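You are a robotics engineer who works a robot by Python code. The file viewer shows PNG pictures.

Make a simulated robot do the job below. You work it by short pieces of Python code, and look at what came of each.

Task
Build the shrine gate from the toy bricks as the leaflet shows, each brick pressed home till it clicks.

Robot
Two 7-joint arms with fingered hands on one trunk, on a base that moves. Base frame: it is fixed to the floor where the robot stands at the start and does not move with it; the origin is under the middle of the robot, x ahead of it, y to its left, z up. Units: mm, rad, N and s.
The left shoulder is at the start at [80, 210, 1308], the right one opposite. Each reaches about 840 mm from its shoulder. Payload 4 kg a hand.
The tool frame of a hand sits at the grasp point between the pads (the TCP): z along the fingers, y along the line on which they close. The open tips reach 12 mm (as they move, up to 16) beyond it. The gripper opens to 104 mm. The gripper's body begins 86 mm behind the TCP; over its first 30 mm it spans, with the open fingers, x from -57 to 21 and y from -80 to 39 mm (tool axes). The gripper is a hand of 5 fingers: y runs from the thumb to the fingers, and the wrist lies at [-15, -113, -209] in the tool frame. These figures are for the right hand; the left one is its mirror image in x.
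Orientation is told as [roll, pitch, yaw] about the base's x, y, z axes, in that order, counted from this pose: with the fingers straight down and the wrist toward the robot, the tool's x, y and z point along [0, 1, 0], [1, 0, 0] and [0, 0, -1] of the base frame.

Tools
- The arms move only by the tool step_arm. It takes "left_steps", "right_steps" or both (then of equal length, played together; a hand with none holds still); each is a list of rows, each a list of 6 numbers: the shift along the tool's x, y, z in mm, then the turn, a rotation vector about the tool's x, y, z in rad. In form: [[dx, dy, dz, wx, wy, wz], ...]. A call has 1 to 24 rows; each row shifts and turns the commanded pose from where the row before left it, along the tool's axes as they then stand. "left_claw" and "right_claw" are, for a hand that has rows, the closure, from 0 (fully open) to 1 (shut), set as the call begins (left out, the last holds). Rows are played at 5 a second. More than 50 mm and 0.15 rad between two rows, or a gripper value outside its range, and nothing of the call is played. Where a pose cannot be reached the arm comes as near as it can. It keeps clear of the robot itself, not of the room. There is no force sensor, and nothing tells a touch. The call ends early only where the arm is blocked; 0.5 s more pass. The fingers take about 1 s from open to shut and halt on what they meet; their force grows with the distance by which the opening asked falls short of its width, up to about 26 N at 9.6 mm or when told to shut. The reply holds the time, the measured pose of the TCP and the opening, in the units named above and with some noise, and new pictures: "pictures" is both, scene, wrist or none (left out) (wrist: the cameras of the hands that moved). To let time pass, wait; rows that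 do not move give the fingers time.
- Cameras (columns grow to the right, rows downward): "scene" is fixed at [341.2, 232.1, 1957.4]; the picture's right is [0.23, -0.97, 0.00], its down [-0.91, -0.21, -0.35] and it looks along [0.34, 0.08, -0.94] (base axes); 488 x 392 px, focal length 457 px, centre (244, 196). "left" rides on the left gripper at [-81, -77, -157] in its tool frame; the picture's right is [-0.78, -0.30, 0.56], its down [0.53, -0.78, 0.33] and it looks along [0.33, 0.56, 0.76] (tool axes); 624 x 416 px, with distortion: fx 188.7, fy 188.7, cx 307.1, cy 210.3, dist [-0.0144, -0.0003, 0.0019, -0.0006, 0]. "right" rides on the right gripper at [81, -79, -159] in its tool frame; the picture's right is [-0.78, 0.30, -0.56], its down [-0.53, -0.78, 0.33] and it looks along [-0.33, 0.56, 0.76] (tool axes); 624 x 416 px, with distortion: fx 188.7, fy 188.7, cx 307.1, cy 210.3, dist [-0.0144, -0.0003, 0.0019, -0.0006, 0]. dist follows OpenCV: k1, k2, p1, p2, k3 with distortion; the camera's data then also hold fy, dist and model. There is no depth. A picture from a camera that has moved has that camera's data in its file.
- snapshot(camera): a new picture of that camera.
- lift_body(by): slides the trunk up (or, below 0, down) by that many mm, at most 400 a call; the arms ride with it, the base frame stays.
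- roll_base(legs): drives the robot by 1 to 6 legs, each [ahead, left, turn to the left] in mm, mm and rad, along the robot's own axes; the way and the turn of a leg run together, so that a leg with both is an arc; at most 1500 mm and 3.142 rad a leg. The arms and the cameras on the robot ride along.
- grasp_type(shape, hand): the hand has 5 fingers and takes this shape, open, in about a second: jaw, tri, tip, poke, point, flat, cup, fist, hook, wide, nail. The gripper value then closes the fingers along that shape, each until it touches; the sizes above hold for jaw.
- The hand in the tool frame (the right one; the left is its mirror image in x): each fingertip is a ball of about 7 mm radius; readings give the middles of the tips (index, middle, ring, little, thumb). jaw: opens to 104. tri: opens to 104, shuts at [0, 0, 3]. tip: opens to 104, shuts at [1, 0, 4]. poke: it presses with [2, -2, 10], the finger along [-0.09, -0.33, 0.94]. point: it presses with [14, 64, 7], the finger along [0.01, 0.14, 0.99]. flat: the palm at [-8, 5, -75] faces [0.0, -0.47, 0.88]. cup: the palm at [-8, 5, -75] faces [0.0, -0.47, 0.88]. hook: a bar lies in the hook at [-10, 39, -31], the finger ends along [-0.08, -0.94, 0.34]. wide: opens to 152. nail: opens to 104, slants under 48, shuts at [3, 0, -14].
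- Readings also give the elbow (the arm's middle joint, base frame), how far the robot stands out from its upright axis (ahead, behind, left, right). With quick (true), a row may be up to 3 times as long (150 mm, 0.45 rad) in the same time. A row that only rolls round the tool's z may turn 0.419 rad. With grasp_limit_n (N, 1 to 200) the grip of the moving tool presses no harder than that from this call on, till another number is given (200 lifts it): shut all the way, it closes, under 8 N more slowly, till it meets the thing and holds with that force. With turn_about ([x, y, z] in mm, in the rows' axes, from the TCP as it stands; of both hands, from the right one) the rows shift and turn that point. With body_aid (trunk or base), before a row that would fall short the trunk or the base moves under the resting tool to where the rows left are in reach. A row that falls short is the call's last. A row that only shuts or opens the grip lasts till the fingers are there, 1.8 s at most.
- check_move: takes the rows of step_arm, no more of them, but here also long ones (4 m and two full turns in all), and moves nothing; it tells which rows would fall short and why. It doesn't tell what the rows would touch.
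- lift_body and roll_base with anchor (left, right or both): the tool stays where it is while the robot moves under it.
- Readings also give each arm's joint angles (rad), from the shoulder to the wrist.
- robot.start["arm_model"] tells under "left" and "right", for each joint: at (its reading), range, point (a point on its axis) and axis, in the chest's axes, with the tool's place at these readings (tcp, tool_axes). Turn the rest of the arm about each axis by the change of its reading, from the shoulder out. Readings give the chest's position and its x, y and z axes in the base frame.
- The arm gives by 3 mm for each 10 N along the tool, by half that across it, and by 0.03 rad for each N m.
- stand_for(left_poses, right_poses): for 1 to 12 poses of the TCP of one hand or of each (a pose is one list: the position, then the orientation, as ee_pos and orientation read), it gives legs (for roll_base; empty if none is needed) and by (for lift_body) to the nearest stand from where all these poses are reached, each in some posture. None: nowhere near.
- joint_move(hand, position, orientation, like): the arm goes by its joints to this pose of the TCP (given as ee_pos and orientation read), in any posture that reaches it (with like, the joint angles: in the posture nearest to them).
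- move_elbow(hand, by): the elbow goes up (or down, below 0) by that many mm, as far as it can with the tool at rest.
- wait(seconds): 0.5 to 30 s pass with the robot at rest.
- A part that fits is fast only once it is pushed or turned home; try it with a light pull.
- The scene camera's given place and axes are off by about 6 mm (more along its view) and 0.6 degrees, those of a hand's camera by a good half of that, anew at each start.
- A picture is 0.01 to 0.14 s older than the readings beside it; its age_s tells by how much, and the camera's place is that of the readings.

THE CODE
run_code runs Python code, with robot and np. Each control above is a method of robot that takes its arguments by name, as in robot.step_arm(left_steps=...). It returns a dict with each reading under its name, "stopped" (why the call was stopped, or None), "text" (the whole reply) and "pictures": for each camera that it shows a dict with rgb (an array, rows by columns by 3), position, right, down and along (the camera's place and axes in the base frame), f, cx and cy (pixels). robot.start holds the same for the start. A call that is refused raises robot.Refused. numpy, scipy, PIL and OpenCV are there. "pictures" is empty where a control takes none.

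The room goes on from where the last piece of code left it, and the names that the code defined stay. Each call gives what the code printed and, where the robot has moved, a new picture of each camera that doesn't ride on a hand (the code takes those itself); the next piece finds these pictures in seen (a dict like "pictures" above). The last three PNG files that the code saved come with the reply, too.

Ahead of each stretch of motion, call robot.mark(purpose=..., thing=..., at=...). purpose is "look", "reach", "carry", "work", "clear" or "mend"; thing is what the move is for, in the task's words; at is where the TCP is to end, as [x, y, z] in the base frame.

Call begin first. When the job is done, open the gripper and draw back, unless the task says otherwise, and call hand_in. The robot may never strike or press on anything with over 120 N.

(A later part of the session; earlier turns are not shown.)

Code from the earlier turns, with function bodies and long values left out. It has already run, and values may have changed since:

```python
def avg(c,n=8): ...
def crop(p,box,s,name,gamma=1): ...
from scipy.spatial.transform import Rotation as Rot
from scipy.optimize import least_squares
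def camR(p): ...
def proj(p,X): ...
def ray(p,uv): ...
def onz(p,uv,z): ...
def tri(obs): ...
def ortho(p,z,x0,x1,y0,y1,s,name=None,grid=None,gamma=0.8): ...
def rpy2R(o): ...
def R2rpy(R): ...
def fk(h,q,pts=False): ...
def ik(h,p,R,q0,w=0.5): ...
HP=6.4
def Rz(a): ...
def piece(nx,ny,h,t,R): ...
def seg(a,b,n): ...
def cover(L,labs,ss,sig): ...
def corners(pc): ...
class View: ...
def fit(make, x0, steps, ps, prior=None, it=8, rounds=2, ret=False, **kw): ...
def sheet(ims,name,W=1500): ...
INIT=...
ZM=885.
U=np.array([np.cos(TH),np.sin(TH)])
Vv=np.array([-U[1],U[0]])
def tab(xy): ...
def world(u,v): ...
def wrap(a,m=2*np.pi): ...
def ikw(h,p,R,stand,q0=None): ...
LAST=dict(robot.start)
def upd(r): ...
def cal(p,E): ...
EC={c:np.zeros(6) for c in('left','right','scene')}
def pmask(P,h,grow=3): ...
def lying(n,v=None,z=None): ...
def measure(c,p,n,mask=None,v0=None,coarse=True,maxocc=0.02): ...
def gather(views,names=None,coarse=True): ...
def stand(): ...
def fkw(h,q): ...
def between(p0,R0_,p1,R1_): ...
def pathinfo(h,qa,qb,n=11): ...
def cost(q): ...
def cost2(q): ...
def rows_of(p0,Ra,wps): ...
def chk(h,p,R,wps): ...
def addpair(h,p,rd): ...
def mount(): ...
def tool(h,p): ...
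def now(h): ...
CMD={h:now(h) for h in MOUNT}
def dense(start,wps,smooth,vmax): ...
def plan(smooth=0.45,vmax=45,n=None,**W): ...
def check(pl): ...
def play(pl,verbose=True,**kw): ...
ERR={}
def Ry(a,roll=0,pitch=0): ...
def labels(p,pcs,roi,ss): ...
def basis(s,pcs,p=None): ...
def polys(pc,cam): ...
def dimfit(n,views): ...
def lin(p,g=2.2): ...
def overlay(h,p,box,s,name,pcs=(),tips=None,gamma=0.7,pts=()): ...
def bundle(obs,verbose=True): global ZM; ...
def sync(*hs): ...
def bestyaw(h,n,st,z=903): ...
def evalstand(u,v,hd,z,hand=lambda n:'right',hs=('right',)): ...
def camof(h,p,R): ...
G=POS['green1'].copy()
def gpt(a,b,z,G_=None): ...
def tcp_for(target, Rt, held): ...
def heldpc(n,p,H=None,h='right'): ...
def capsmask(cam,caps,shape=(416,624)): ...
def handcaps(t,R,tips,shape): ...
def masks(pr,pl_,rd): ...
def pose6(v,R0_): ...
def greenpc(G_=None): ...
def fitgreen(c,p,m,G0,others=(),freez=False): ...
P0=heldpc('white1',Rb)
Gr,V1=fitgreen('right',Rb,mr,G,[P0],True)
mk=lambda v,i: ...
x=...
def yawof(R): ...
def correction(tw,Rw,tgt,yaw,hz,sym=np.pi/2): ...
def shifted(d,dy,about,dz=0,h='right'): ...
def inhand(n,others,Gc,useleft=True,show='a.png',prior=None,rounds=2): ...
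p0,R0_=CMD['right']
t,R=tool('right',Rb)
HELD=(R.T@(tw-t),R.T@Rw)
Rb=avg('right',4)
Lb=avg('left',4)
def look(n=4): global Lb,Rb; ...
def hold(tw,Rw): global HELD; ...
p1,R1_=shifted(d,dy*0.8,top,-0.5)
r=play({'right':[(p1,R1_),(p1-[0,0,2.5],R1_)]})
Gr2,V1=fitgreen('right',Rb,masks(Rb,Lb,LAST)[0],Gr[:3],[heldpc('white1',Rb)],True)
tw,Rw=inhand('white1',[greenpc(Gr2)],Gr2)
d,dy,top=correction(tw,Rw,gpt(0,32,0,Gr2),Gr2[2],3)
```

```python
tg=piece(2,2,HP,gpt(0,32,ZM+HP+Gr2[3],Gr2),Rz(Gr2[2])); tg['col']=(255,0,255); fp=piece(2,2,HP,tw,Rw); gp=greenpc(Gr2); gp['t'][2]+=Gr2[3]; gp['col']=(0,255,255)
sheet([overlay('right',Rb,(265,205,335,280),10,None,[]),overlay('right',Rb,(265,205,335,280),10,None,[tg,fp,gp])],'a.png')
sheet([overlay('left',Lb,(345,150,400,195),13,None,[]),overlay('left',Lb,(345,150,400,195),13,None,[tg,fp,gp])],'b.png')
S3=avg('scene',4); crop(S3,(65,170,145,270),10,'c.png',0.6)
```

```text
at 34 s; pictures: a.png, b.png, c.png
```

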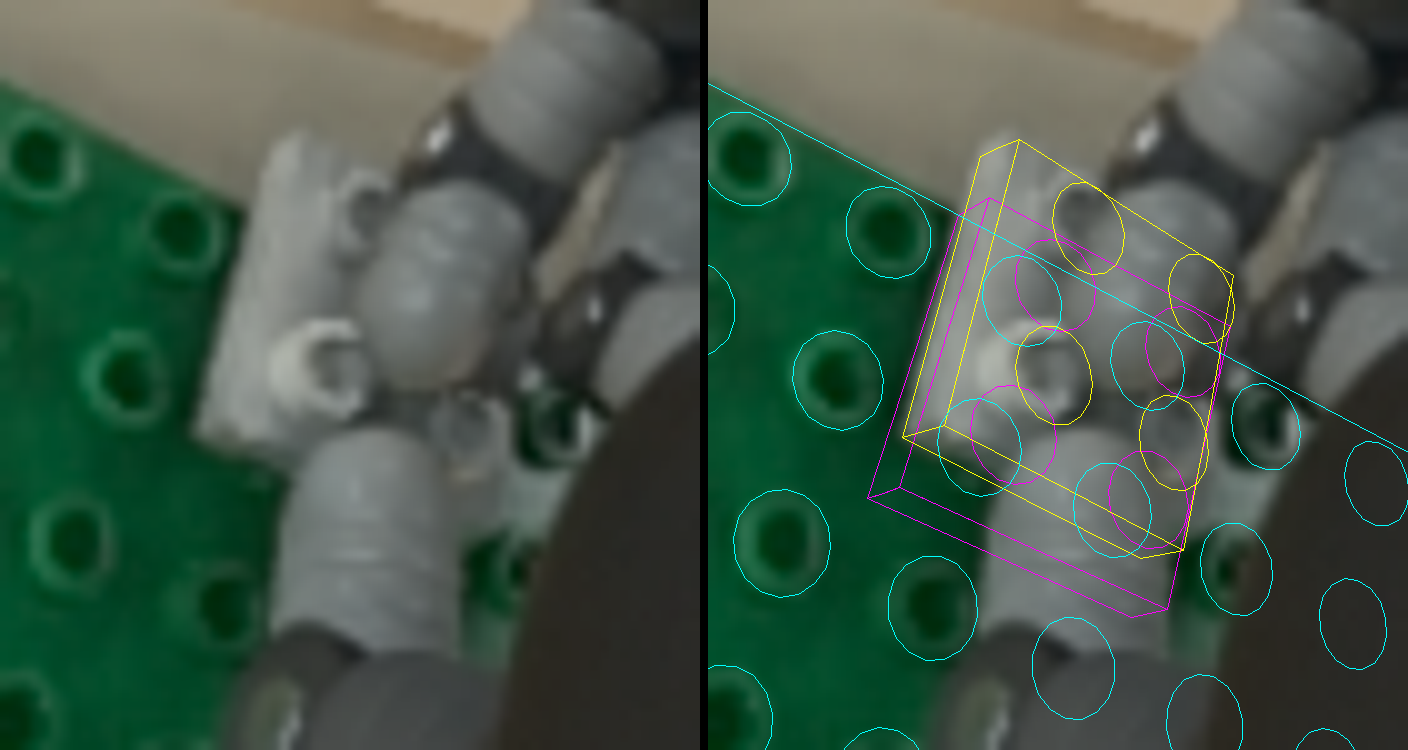

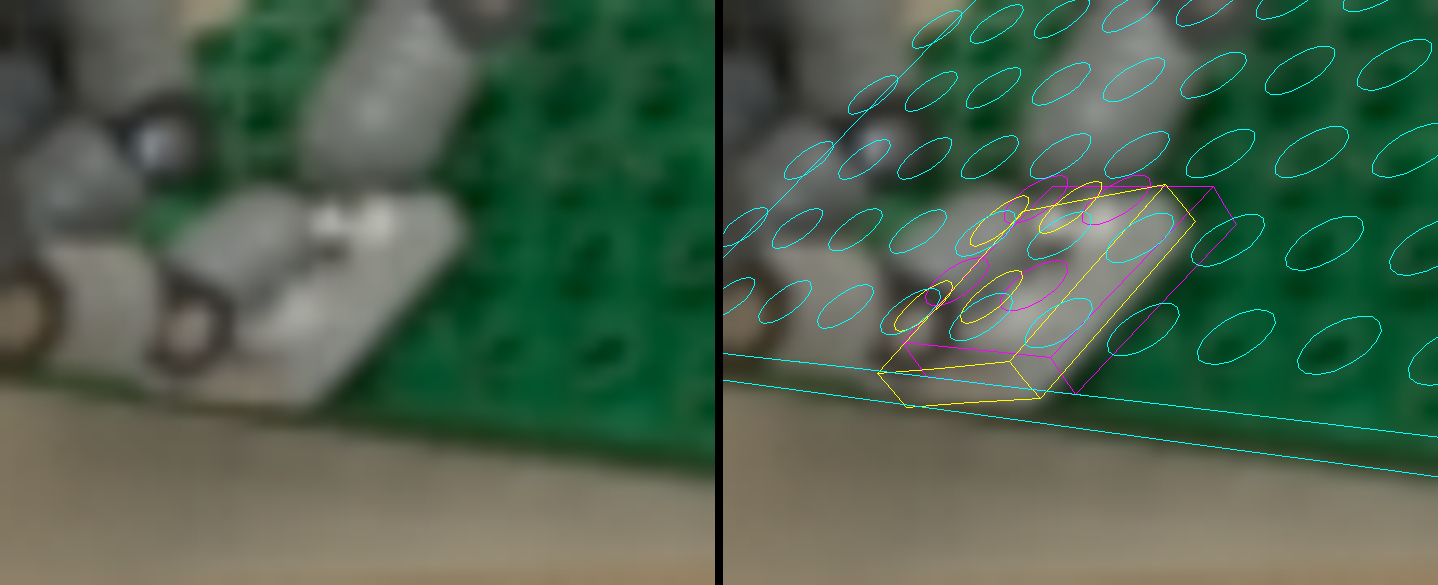

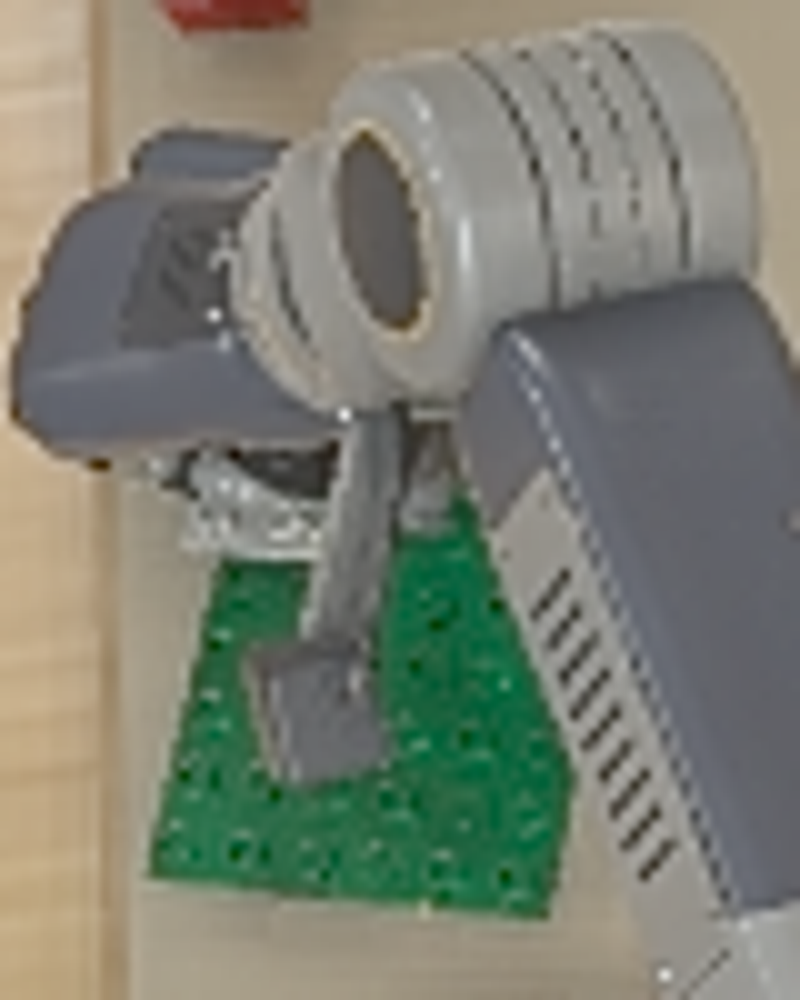

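```python
hold(tw,Rw)
robot.mark(purpose='mend',thing='white plate',at=(CMD['right'][0]+np.r_[d,0]).tolist())
p0,R0_=CMD['right']; p1,R1_=shifted(d*[0.7,1],dy*0.8,top,0)
r=play({'right':[(p0+[0,0,6],R0_),((p0+p1)/2+[0,0,7],R1_),(p1+[0,0,7],R1_),(p1+[0,0,4],R1_)]}); print(r['right_fingertips'],r['chest position'])
look()
Gr2,V1=fitgreen('right',Rb,masks(Rb,Lb,LAST)[0],Gr[:3],[heldpc('white1',Rb)],True); print(Gr2)
tw,Rw=inhand('white1',[greenpc(Gr2)],Gr2,show=None); d,dy,top=correction(tw,Rw,gpt(0,32,0,Gr2),Gr2[2],3); print(d,np.degrees(dy))
def compare(pcs,X,name='a.png',half=36):
    ims=[]
    for h,p,hf in(('right',Rb,half),('left',Lb,int(half*.7))):
        u=proj(cal(p,EC[h]),X).round().astype(int); box=(u[0]-hf,u[1]-hf,u[0]+hf,u[1]+hf); s=350/hf
        ims+=[overlay(h,p,box,s,None,[]),overlay(h,p,box,s,None,pcs)]
    sheet(ims,name)
tg=piece(2,2,HP,gpt(0,32,ZM+HP+Gr2[3],Gr2),Rz(Gr2[2])); tg['col']=(255,0,255)
compare([tg,piece(2,2,HP,tw,Rw)],tw)
```

```text
t34.9 right at [578.46 660.07 905.72] rpy [ 0.06 -0.37 91.19] err [-0.45 -2.87  0.89] [ 0.05  0.06 -0.13] w 0.0 q [-0.65  0.7   0.97  1.23 -0.02 -1.28 -1.  ]
["right joints allow a turn about the tool's z of: [2.443, -1.222]"]
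[[4.2, 0.9, -13.5], [-8.4, -3.2, -57.1], [-25.1, -4.5, -64.4], [-36.8, -5.5, -69.9], [2.3, -10.4, -15.4]] [151.8, 258.5, 1309.0]
[580.92641445 630.80334765   0.12275228   0.19761712]
white1 at [573.88 658.46 906.2 ] normal [ 6.7 26.7] yaw 93.95 moved [-1.7  -4.49  0.62] [-25.4  -1.4  -1.3]
[2.78000383 2.70106983] 3.081893236040607
at 35 s; pictures: scene, a.png
```

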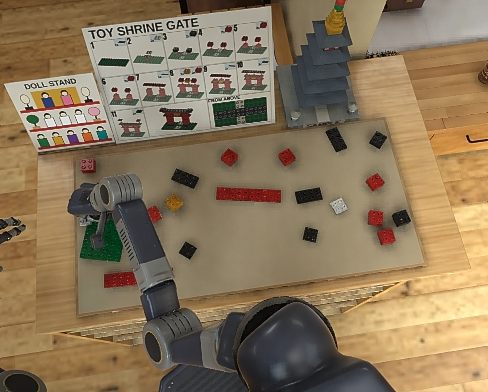

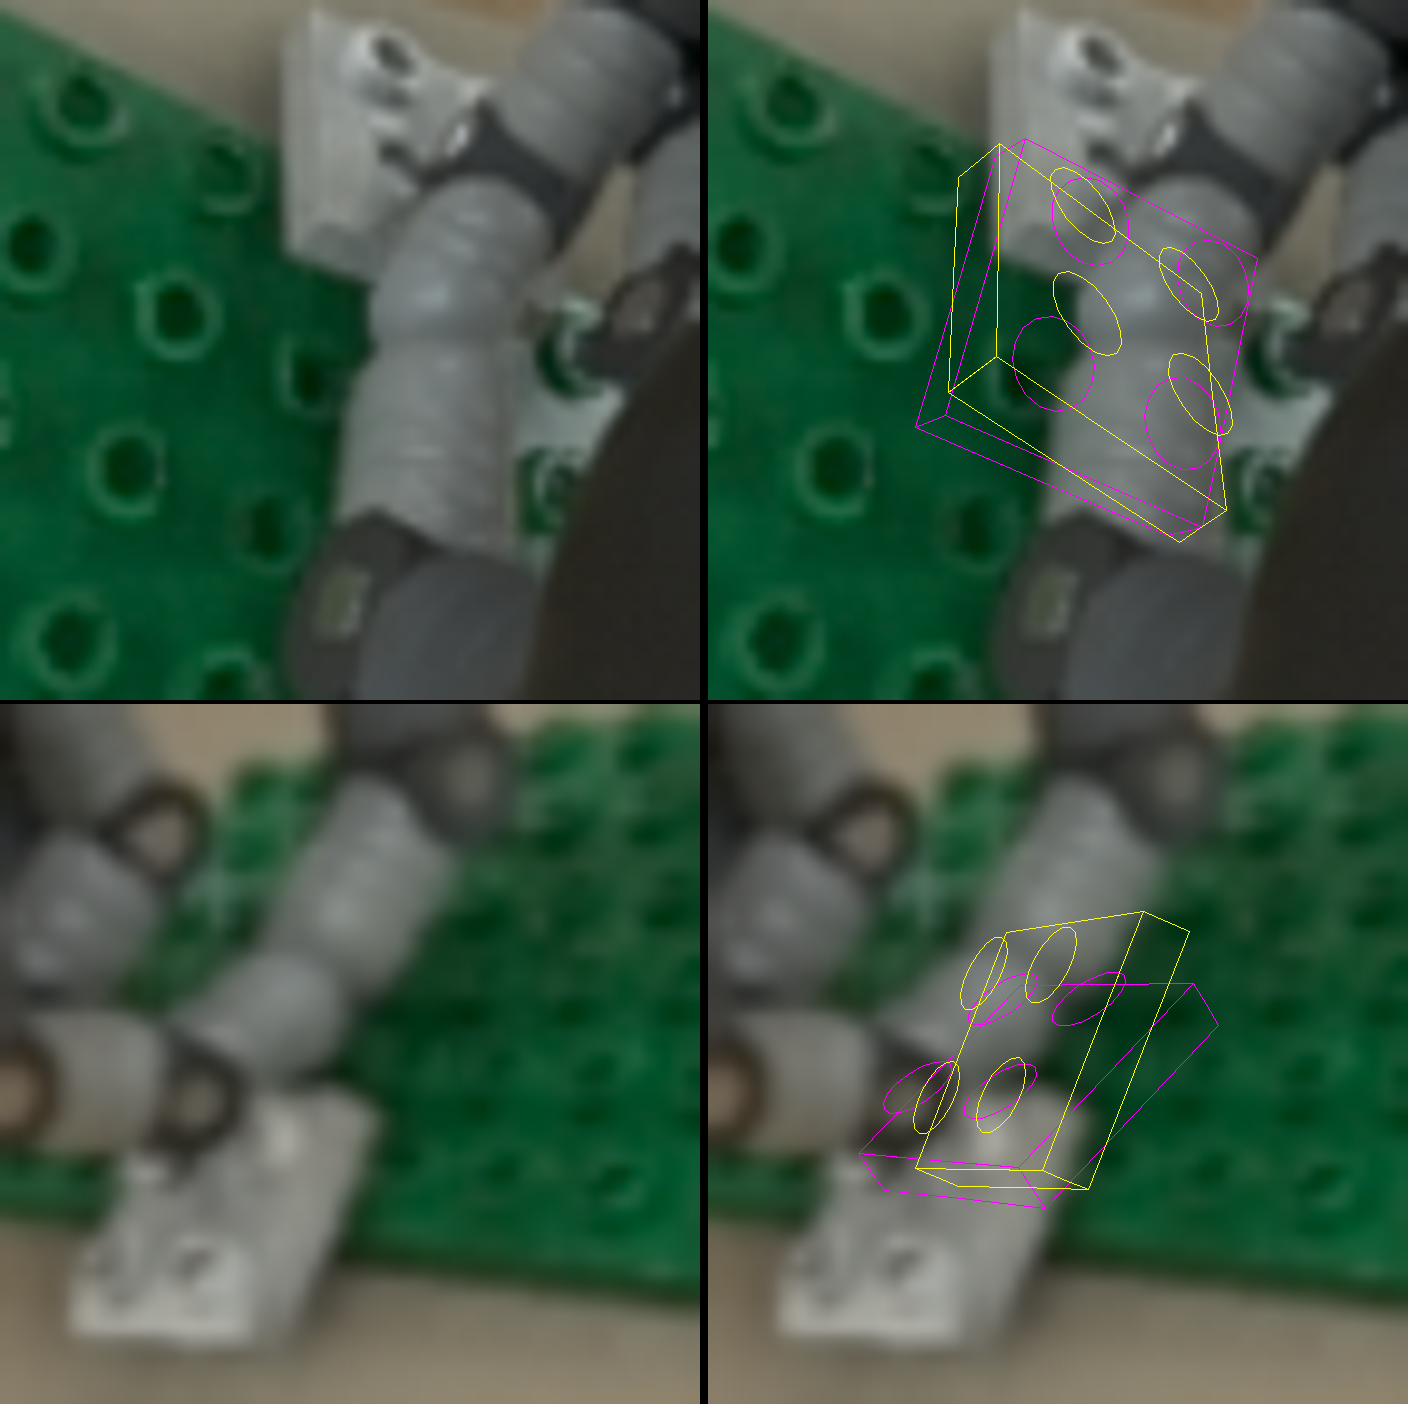

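```python
p0,R0_=CMD['right']
robot.mark(purpose='mend',thing='white plate',at=gpt(0,55,895).tolist())
r=play(plan(right=[(p0+[0,0,12],R0_,15),(p0+[0,8,40],Rz(-0.3)@R0_,30)]),right_claw=0.56,grasp_limit_n=200); print(r['right_fingertips'])
look()
Gr2,V1=fitgreen('right',Rb,masks(Rb,Lb,LAST)[0],Gr[:3],[piece(2,2,HP,gpt(0,48,902),Rz(G[2]))],True); print(Gr2)
R_=Rz(G[2])@Rot.from_euler('x',-20,degrees=True).as_matrix(); hold(gpt(0,48,901),R_)
tw,Rw=inhand('white1',[greenpc(Gr2)],Gr2,show='b.png',rounds=4)
compare([piece(2,2,HP,tw,Rw)],tw)
```

```text
t36.6 right at [578.38 669.77 944.01] rpy [-0.11 -0.19 74.39] err [-0.53 -1.17 -0.81] [-0.15 -0.07  0.26] w 44.3 q [-0.78  0.73  0.99  1.36 -0.23 -1.24 -0.64]
["right joints allow a turn about the tool's z of: [2.094, -1.571]"]
[[0.4, 30.2, -13.2], [-9.3, -3.8, -48.4], [-24.9, -7.3, -55.5], [-36.4, -7.9, -62.2], [1.0, -30.0, -14.2]]
[580.48820683 631.56601646   0.12607131  -1.31627886]
white1 at [573.95 682.27 899.48] normal [-5.3 19.7] yaw 12.90 moved [-0.85  2.19 -1.52] [-0.7 -0.9  5.8]
at 37 s; pictures: scene, b.png, a.png
```

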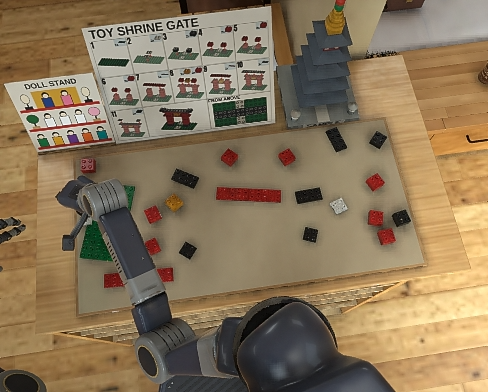

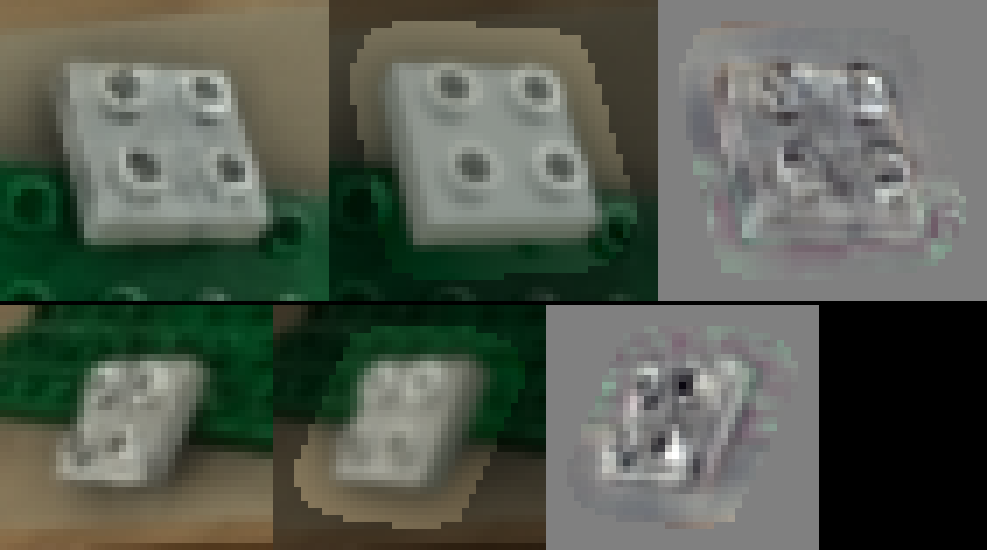

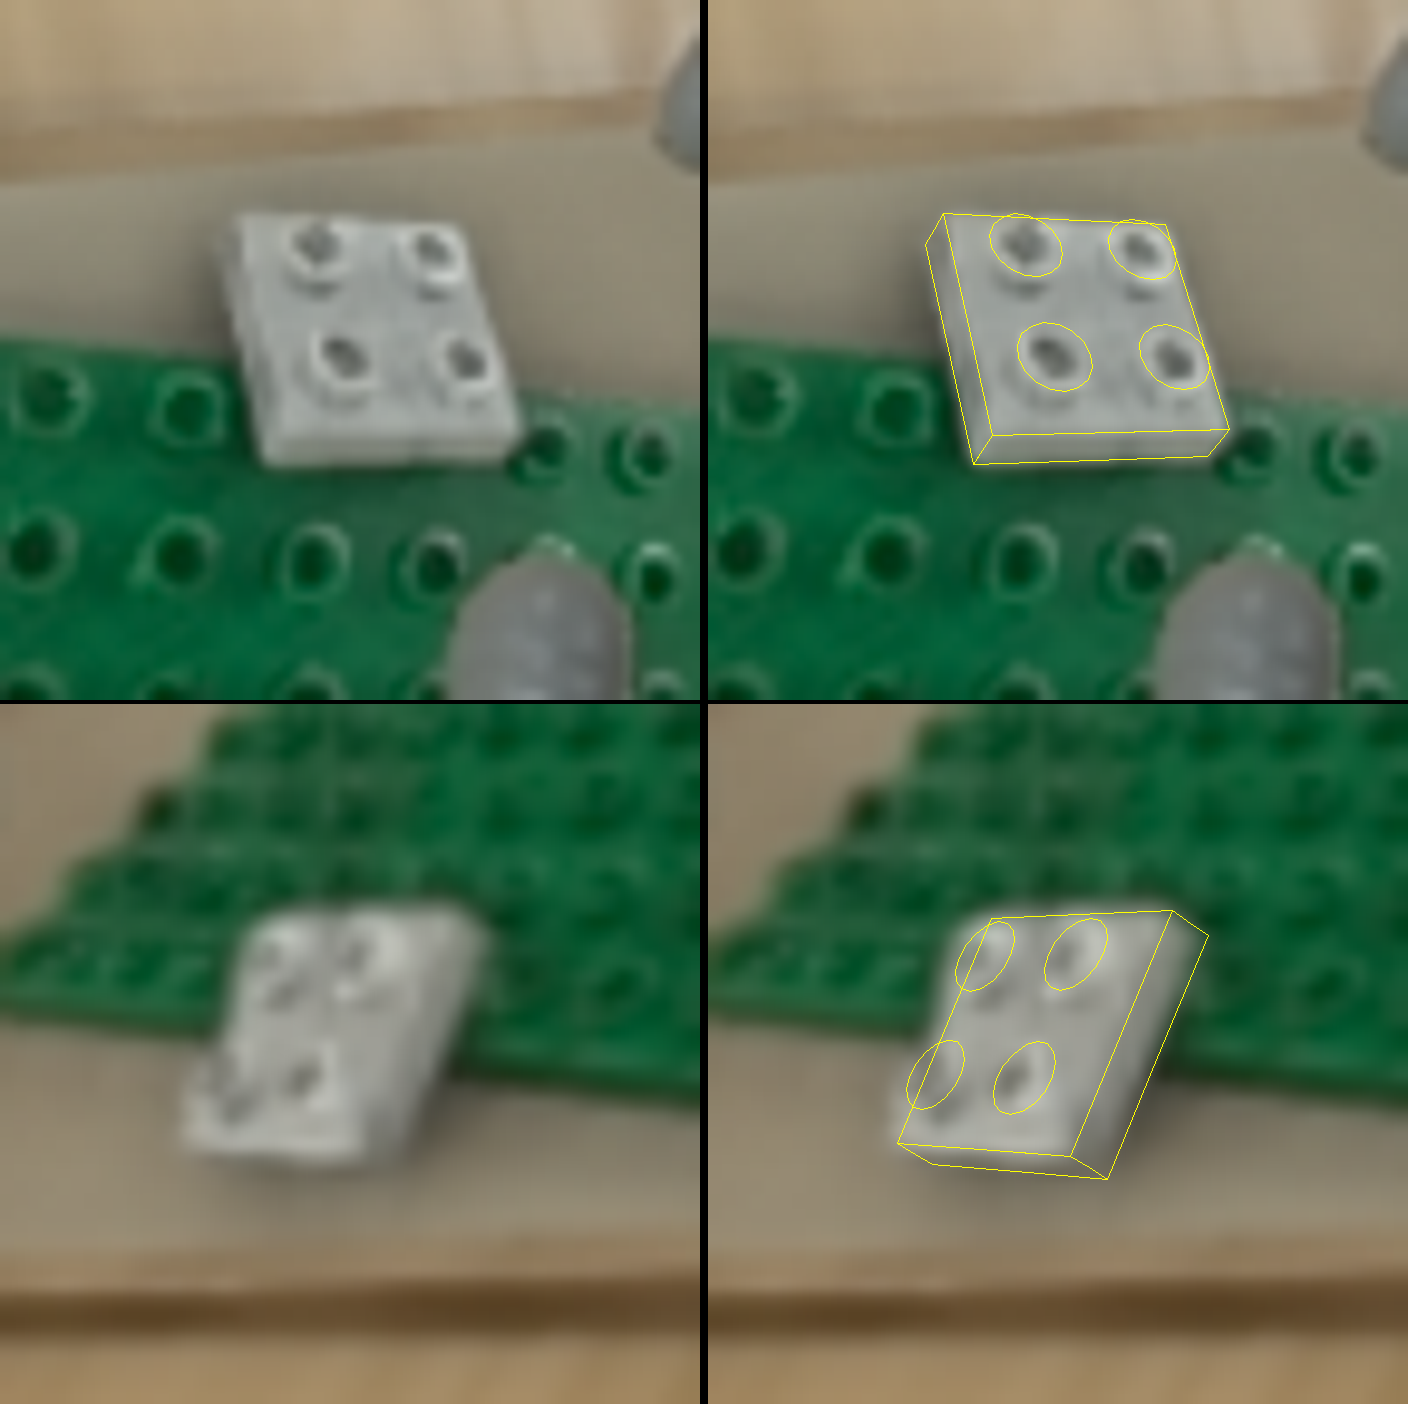

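```python
FLIP=rpy2R([0,0,0])          # tool axes for a piece whose x is the pinch axis
WT,WR=tw.copy(),Rw.copy(); WT[2]+=1.0
Rg_=WR@FLIP; tp=WT+WR@[0,1.5,0]-Rg_@[2.3,-0.5,-6.5]; nrm=WR[:,2]
LP=(CMD['left'][0].copy(),CMD['left'][1].copy())
pl=plan(right=[(tp+nrm*26,Rg_)],left=[(LP[0]+np.r_[Vv*90-U*50,0],LP[1])])
n=len(pl['right']); pl['left']=plan(left=[(LP[0]+np.r_[Vv*90-U*50,0],LP[1])],n=n//2)['left']; pl['left']+=[pl['left'][-1]]*(n-len(pl['left']))
print(n,check(pl)); print(camof('right',tp,Rg_)['position'],tp)
```

```text
11 every row is in reach
left fingertips at the last pose, as now bent (base frame): [[425.0, 850.0, 976.0], [433.0, 866.0, 977.0], [358.0, 911.0, 997.0], [358.0, 924.0, 1001.0], [331.0, 894.0, 922.0]]
right fingertips at the last pose, as now bent (base frame): [[600.0, 700.0, 931.0], [566.0, 695.0, 967.0], [566.0, 683.0, 980.0], [566.0, 674.0, 990.0], [542.0, 687.0, 931.0]]
[ 467.91170803  790.61564641 1012.54382336] [575.20239326 679.41996831 894.69890776]
at 37 s; pictures: scene
```

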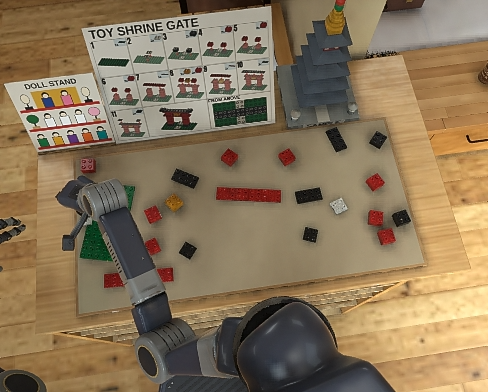

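```python
r=play(pl); look()
hold(tw,Rw)
Gr2,V1=fitgreen('right',Rb,masks(Rb,Lb,LAST)[0],Gr[:3],[piece(2,2,HP,tw,Rw)],True); print(Gr2)
tw2,Rw2=inhand('white1',[greenpc(Gr2)],Gr2,show='b.png',useleft=False,prior=[2,2,.5,.02,.02,.03])
overlay('right',Rb,(150,120,450,400),4,'a.png',[piece(2,2,HP,tw2,Rw2)],LAST['right_fingertips']);
```

```text
t39.7 right at [572.36 688.46 919.7 ] rpy [-20.91  -0.99  13.34] err [-0.45  0.1   0.71] [-0.01 -0.28  0.31] w 44.3 q [-0.72  1.03  0.78  0.53 -1.41 -1.39  1.02]
t39.7 left at [381.76 877.21 951.89] rpy [ -0.11 -28.49 -20.38] err [2.01 0.56 1.89] [-0.03  0.19  0.08] w 103.1 q [ 0.26  0.99  0.51  0.41  0.69 -1.61 -1.83]
["left joints allow a turn about the tool's z of: [0.175, -3.665]", "right joints allow a turn about the tool's z of: [0.175, -2.094]"]
[580.53744974 631.2307192    0.12436557  -0.38623447]
white1 at [573.98 681.   900.98] normal [-6.1 21.1] yaw 12.49 moved [ 0.02 -1.28  1.5 ] [-1.5 -1.1 -0.3]
at 40 s; pictures: scene, b.png, a.png
```

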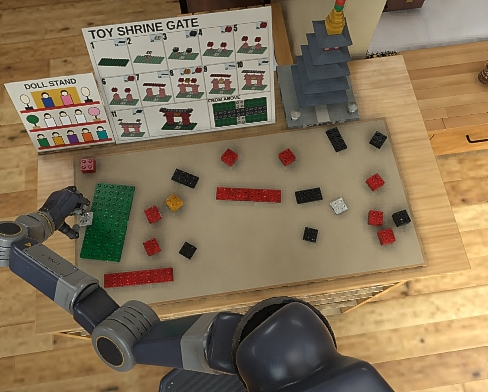

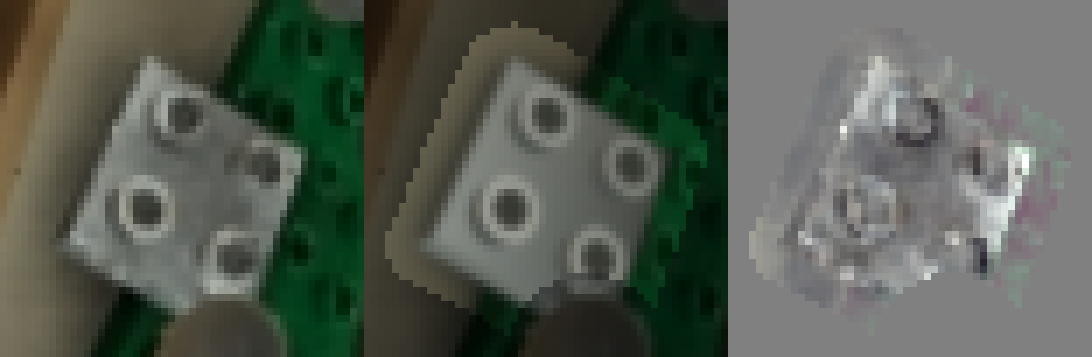

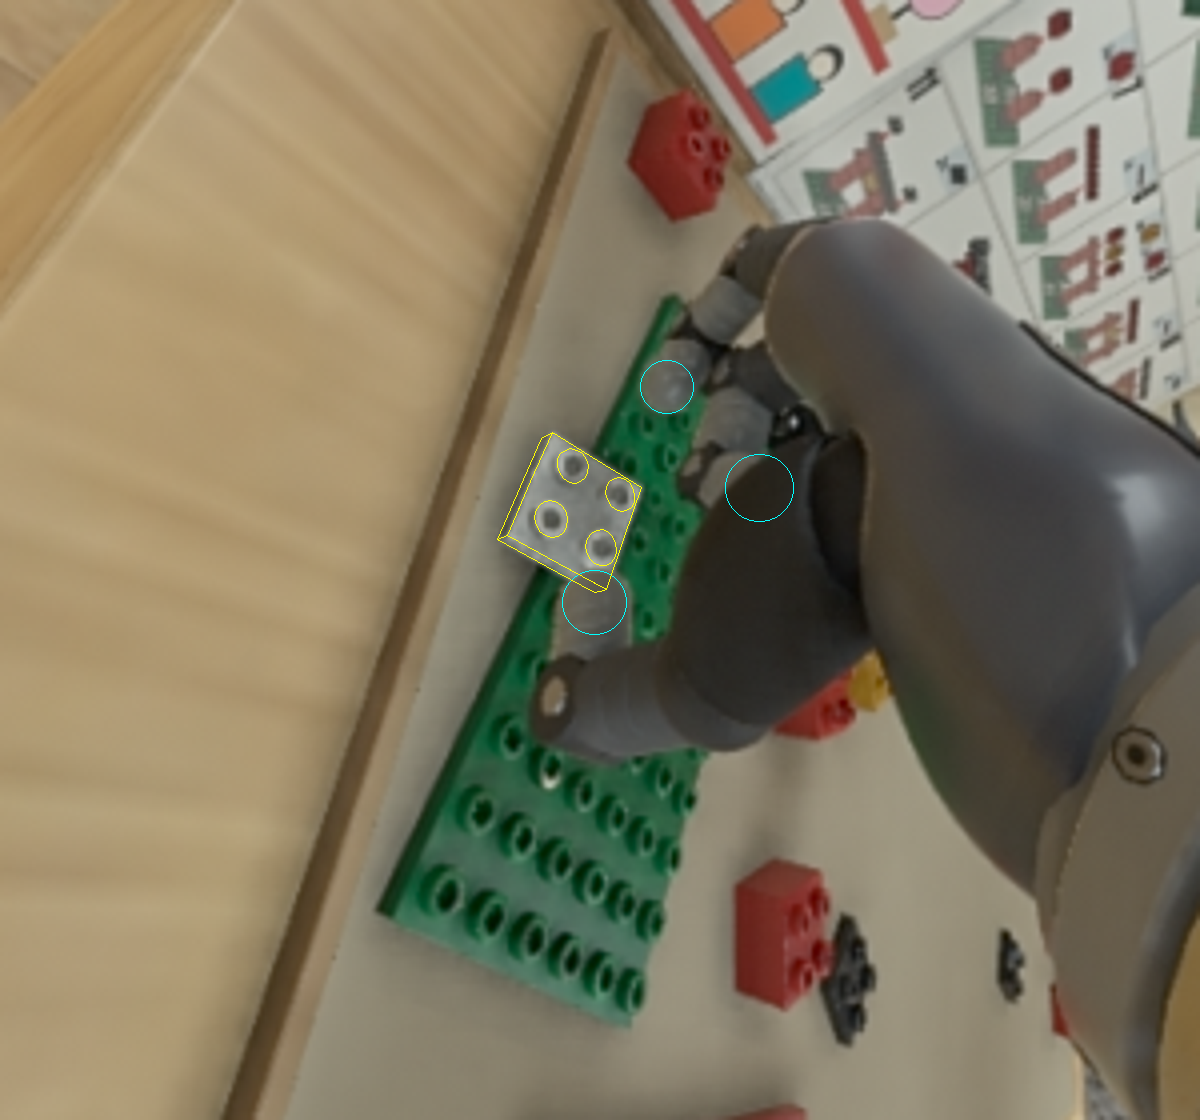

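```python
WT,WR=tw2.copy(),Rw2.copy(); Rg_=WR@FLIP; tp=WT+WR@[0,2.2,0]-Rg_@[2.3,-0.5,-8.0]; nrm=WR[:,2]; e=ERR['right'][0]
r=play(plan(right=[(tp-e+nrm*9,Rg_,15),(tp-e,Rg_,7)],smooth=0.3)); print(r['right_fingertips'],'want',tp)
r=play({'right':[CMD['right']]*4},right_claw=1.0,grasp_limit_n=8); print(r['right_fingertips'],r['chest position'])
look(); hold(WT,WR)
tw,Rw=inhand('white1',[greenpc(Gr2)],Gr2,show='b.png',useleft=False,prior=[2,2,.5,.05,.05,.05])
overlay('right',Rb,(250,190,370,310),8,'a.png',[piece(2,2,HP,tw,Rw)],LAST['right_fingertips']); hold(tw,Rw); print(HELD[0])
```

```text
t40.7 right at [574.19 680.2  895.16] rpy [-22.34  -1.5   12.95] err [-1.61  2.23  2.22] [ 0.2  -0.04  0.19] w 44.3 q [-0.7   1.01  0.76  0.46 -1.42 -1.38  1.08]
["right joints allow a turn about the tool's z of: [0.175, -2.094]"]
[[0.4, 30.2, -13.2], [-9.3, -3.8, -48.4], [-24.8, -7.9, -56.1], [-37.5, -7.6, -61.4], [1.1, -30.0, -15.6]] want [575.34137601 678.066772   893.64717418]
t42.6 right at [575.71 678.06 895.55] rpy [-22.43  -1.21  12.82] err [-0.09  0.1   2.61] [0.06 0.22 0.05] w 21.7 q [-0.69  1.01  0.76  0.46 -1.42 -1.38  1.08]
["right joints allow a turn about the tool's z of: [0.175, -2.094]"]
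[[3.8, 10.4, -12.9], [-8.3, -3.2, -47.2], [-23.5, -6.7, -55.9], [-36.0, -7.9, -61.9], [1.7, -28.3, -14.4]] [150.9, 260.4, 1310.3]
white1 at [571.62 678.65 900.79] normal [-0.1 22.7] yaw 13.31 moved [-2.36 -2.35 -0.2 ] [-1.7  6.4 -0.5]
[-0.65900155 -3.74590344 -5.47464308]
at 43 s; pictures: scene, b.png, a.png
```

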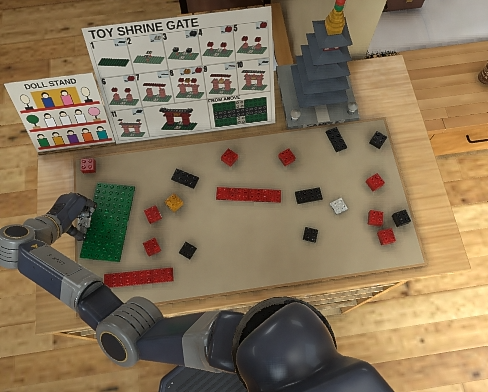

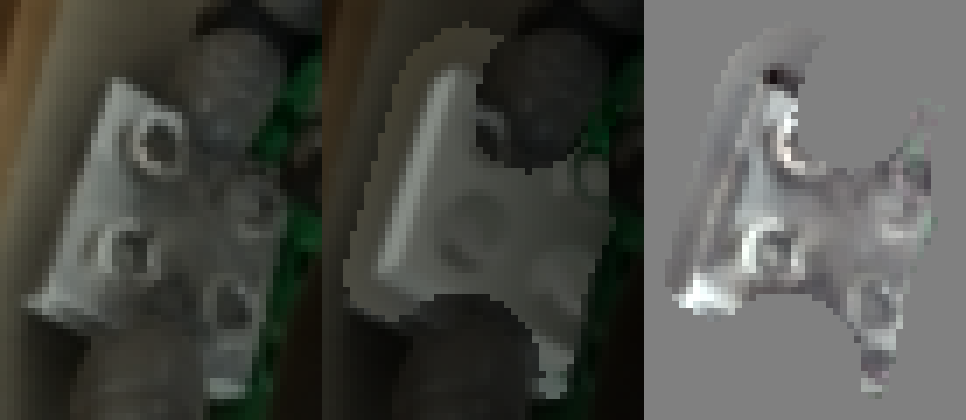

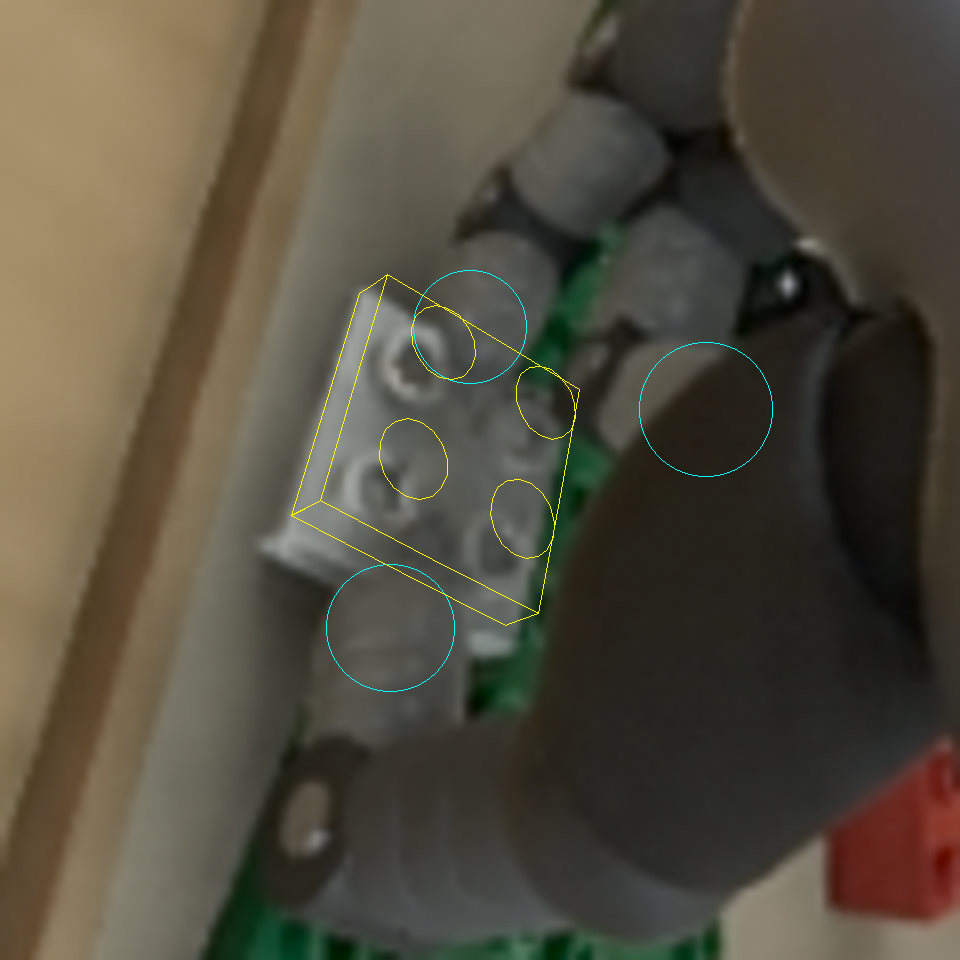

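```python
t,R=tool('right',Rb)
best=[]
for dyy,dz in [(-8,-6),(-8,-2),(-7,1)]:
    HELD=(np.array([1.0,dyy,dz]),R.T@WR)
    tw,Rw=inhand('white1',[greenpc(Gr2)],Gr2,show='b.png',useleft=False,prior=[4,4,4,.2,.2,.1],rounds=3); hold(tw,Rw); print(HELD[0],np.degrees(Rot.from_matrix(HELD[1]@FLIP).as_rotvec()))
compare([piece(2,2,HP,tw,Rw)],tw)
S3=avg('scene',4); crop(S3,(45,180,125,260),12,'c.png',0.6)
```

```text
white1 at [567.53 680.36 899.76] normal [-6.9  4.2] yaw 21.13 moved [ 0.44  0.97 -0.78] [16.4  1.4  9.5]
[ 2.08693598 -7.37171263 -5.58517316] [-5.7621986  16.40164861 -7.40127032]
white1 at [564.95 682.94 897.73] normal [1.6 6.8] yaw 13.59 moved [-2.56  5.01  0.88] [14.8  8.1  0.4]
[ 5.6973643  -9.3618751  -4.92144725] [ 4.14241549 16.11470046 -1.67069346]
white1 at [569.94 679.81 893.88] normal [-6.5  6. ] yaw 20.12 moved [ 1.14  2.77 -0.22] [14.8  1.7  8.3]
[ 3.35703801 -5.2759407   0.30695033] [-4.70996366 14.8709482  -6.58247285]
at 43 s; pictures: b.png, a.png, c.png
```

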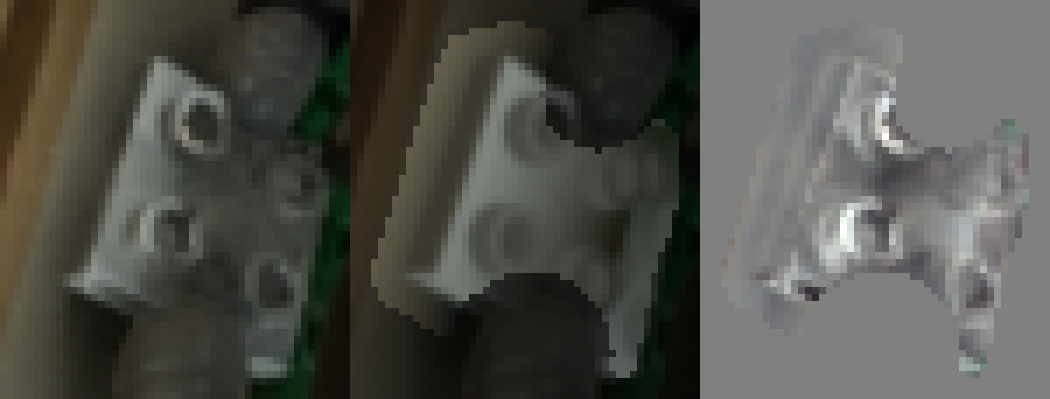

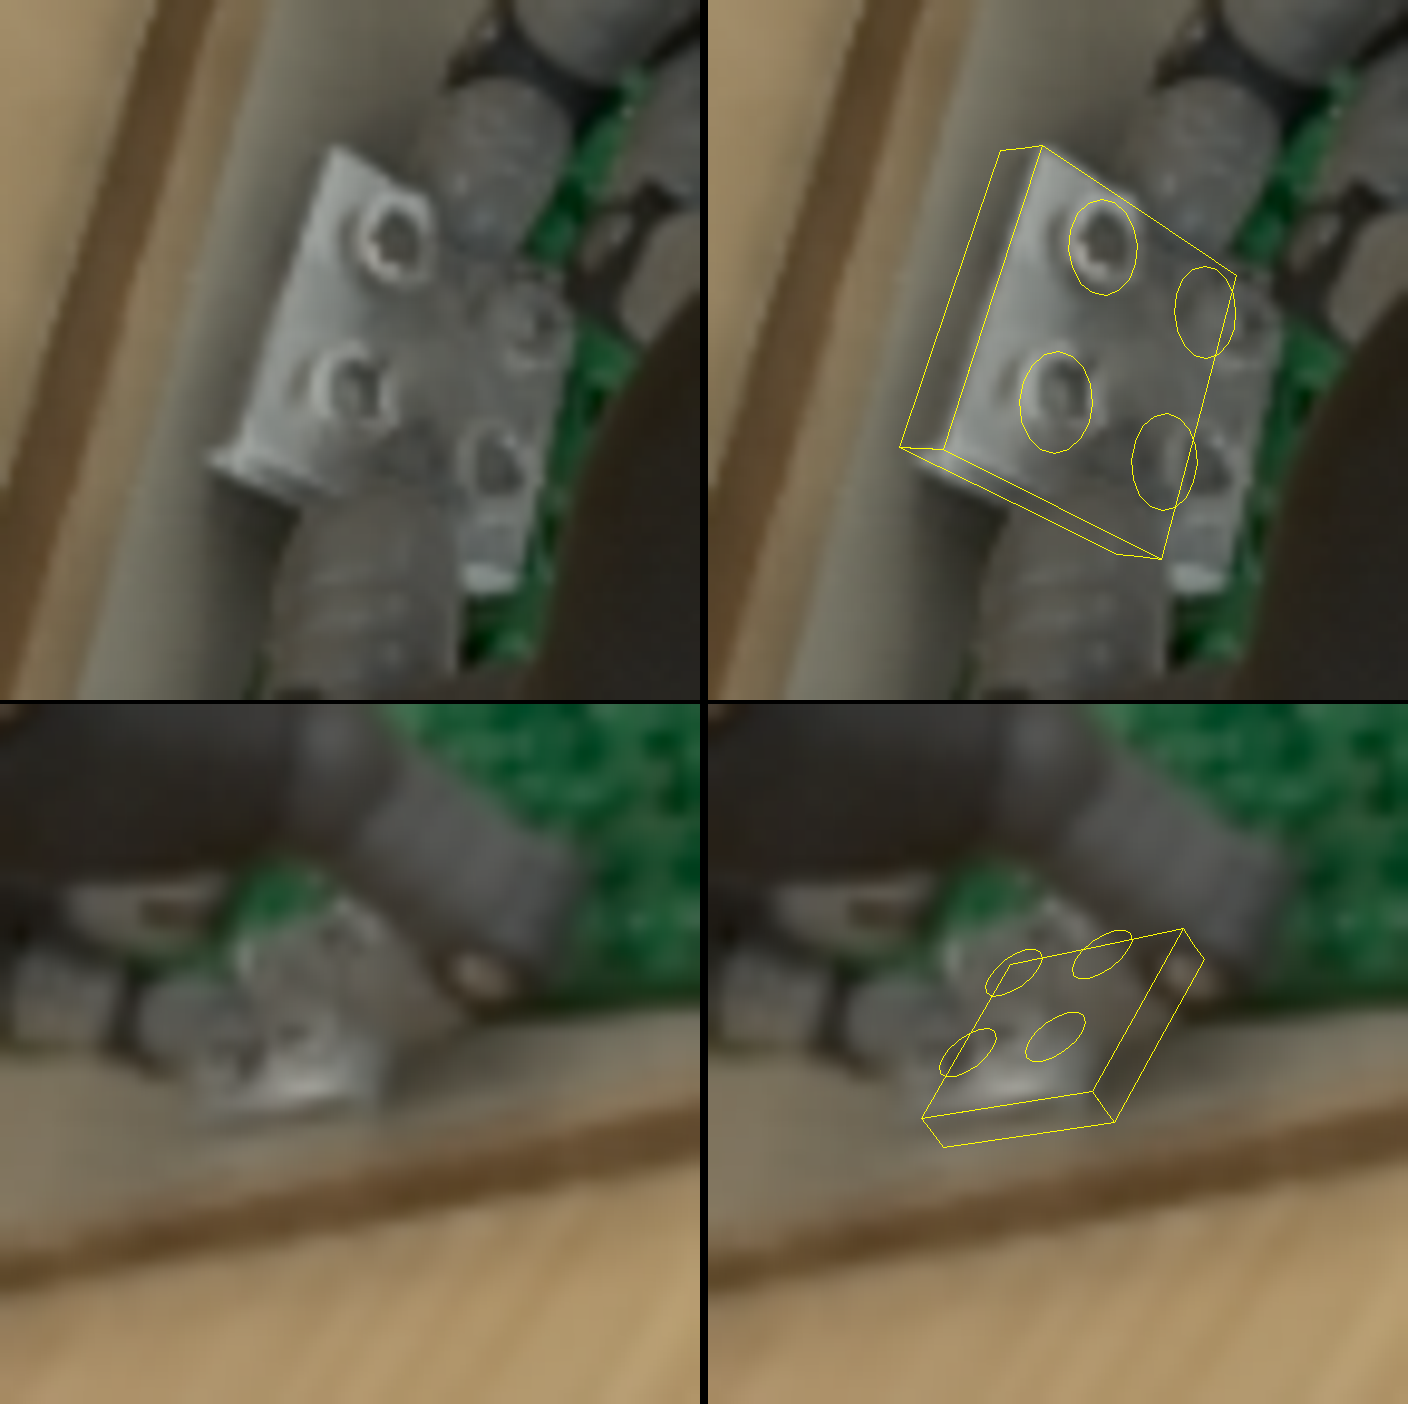

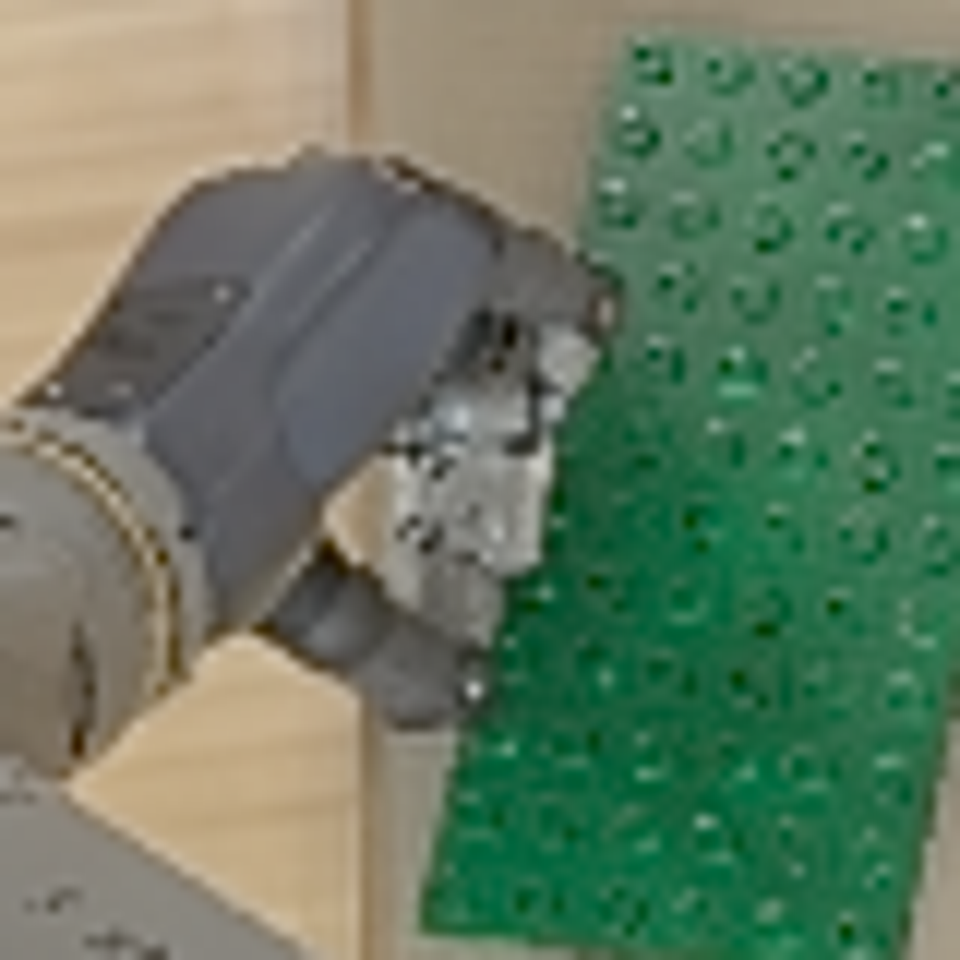

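```python
qr=cal(Rb,EC['right']); u0=proj(qr,tw).round().astype(int)-36; s=350/36
UV=(np.array([(395,240),(535,322),(360,388),(503,465),(333,147),(243,445),(208,461),(521,585)])+.5)/s-.5+u0
XL=np.array([(8,8,10.9),(8,-8,10.9),(-8,8,10.9),(-8,-8,10.9),(15.8,15.8,6.4),(-15.8,15.8,6.4),(-15.8,15.8,0),(-15.8,-15.8,6.4)])
def pnp(q,XL,UV,t0,R0_):
    f=lambda v:(proj(q,XL@(Rot.from_rotvec(v[3:]).as_matrix()@R0_).T+v[:3])-UV).ravel()
    s=least_squares(f,np.r_[t0,0,0,0],loss='soft_l1',f_scale=.4); return s.x[:3],Rot.from_rotvec(s.x[3:]).as_matrix()@R0_,s.fun.round(1)
tw,Rw,res=pnp(qr,XL,UV,WT,WR); print(tw,np.degrees(Rw[:2,2]),res); hold(tw,Rw); print(HELD[0],np.degrees(Rot.from_matrix(HELD[1]@FLIP).as_rotvec()))
t,R=tool('right',Rb)
for k in(0,4): print('tip in plate frame',Rw.T@(t+R@np.array(LAST['right_fingertips'][k])-tw))
compare([piece(2,2,HP,tw,Rw)],tw)
```

```text
[564.84525668 681.49667461 902.12044511] [-0.64707271 22.54049515] [ 0.9 -0.  -0.1 -0.7  0.3  0.2 -0.1 -0.1 -0.   0.4 -0.2 -0.1 -0.2  0.   0.   0.1]
[ 2.74047107 -9.69069885 -8.45773816] [ 5.49899111 -0.3062601  -1.87069357]
tip in plate frame [19.59580715  0.38222006  6.35222183]
tip in plate frame [-19.11725323  -0.4509927    4.12630339]
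at 43 s; pictures: a.png
```

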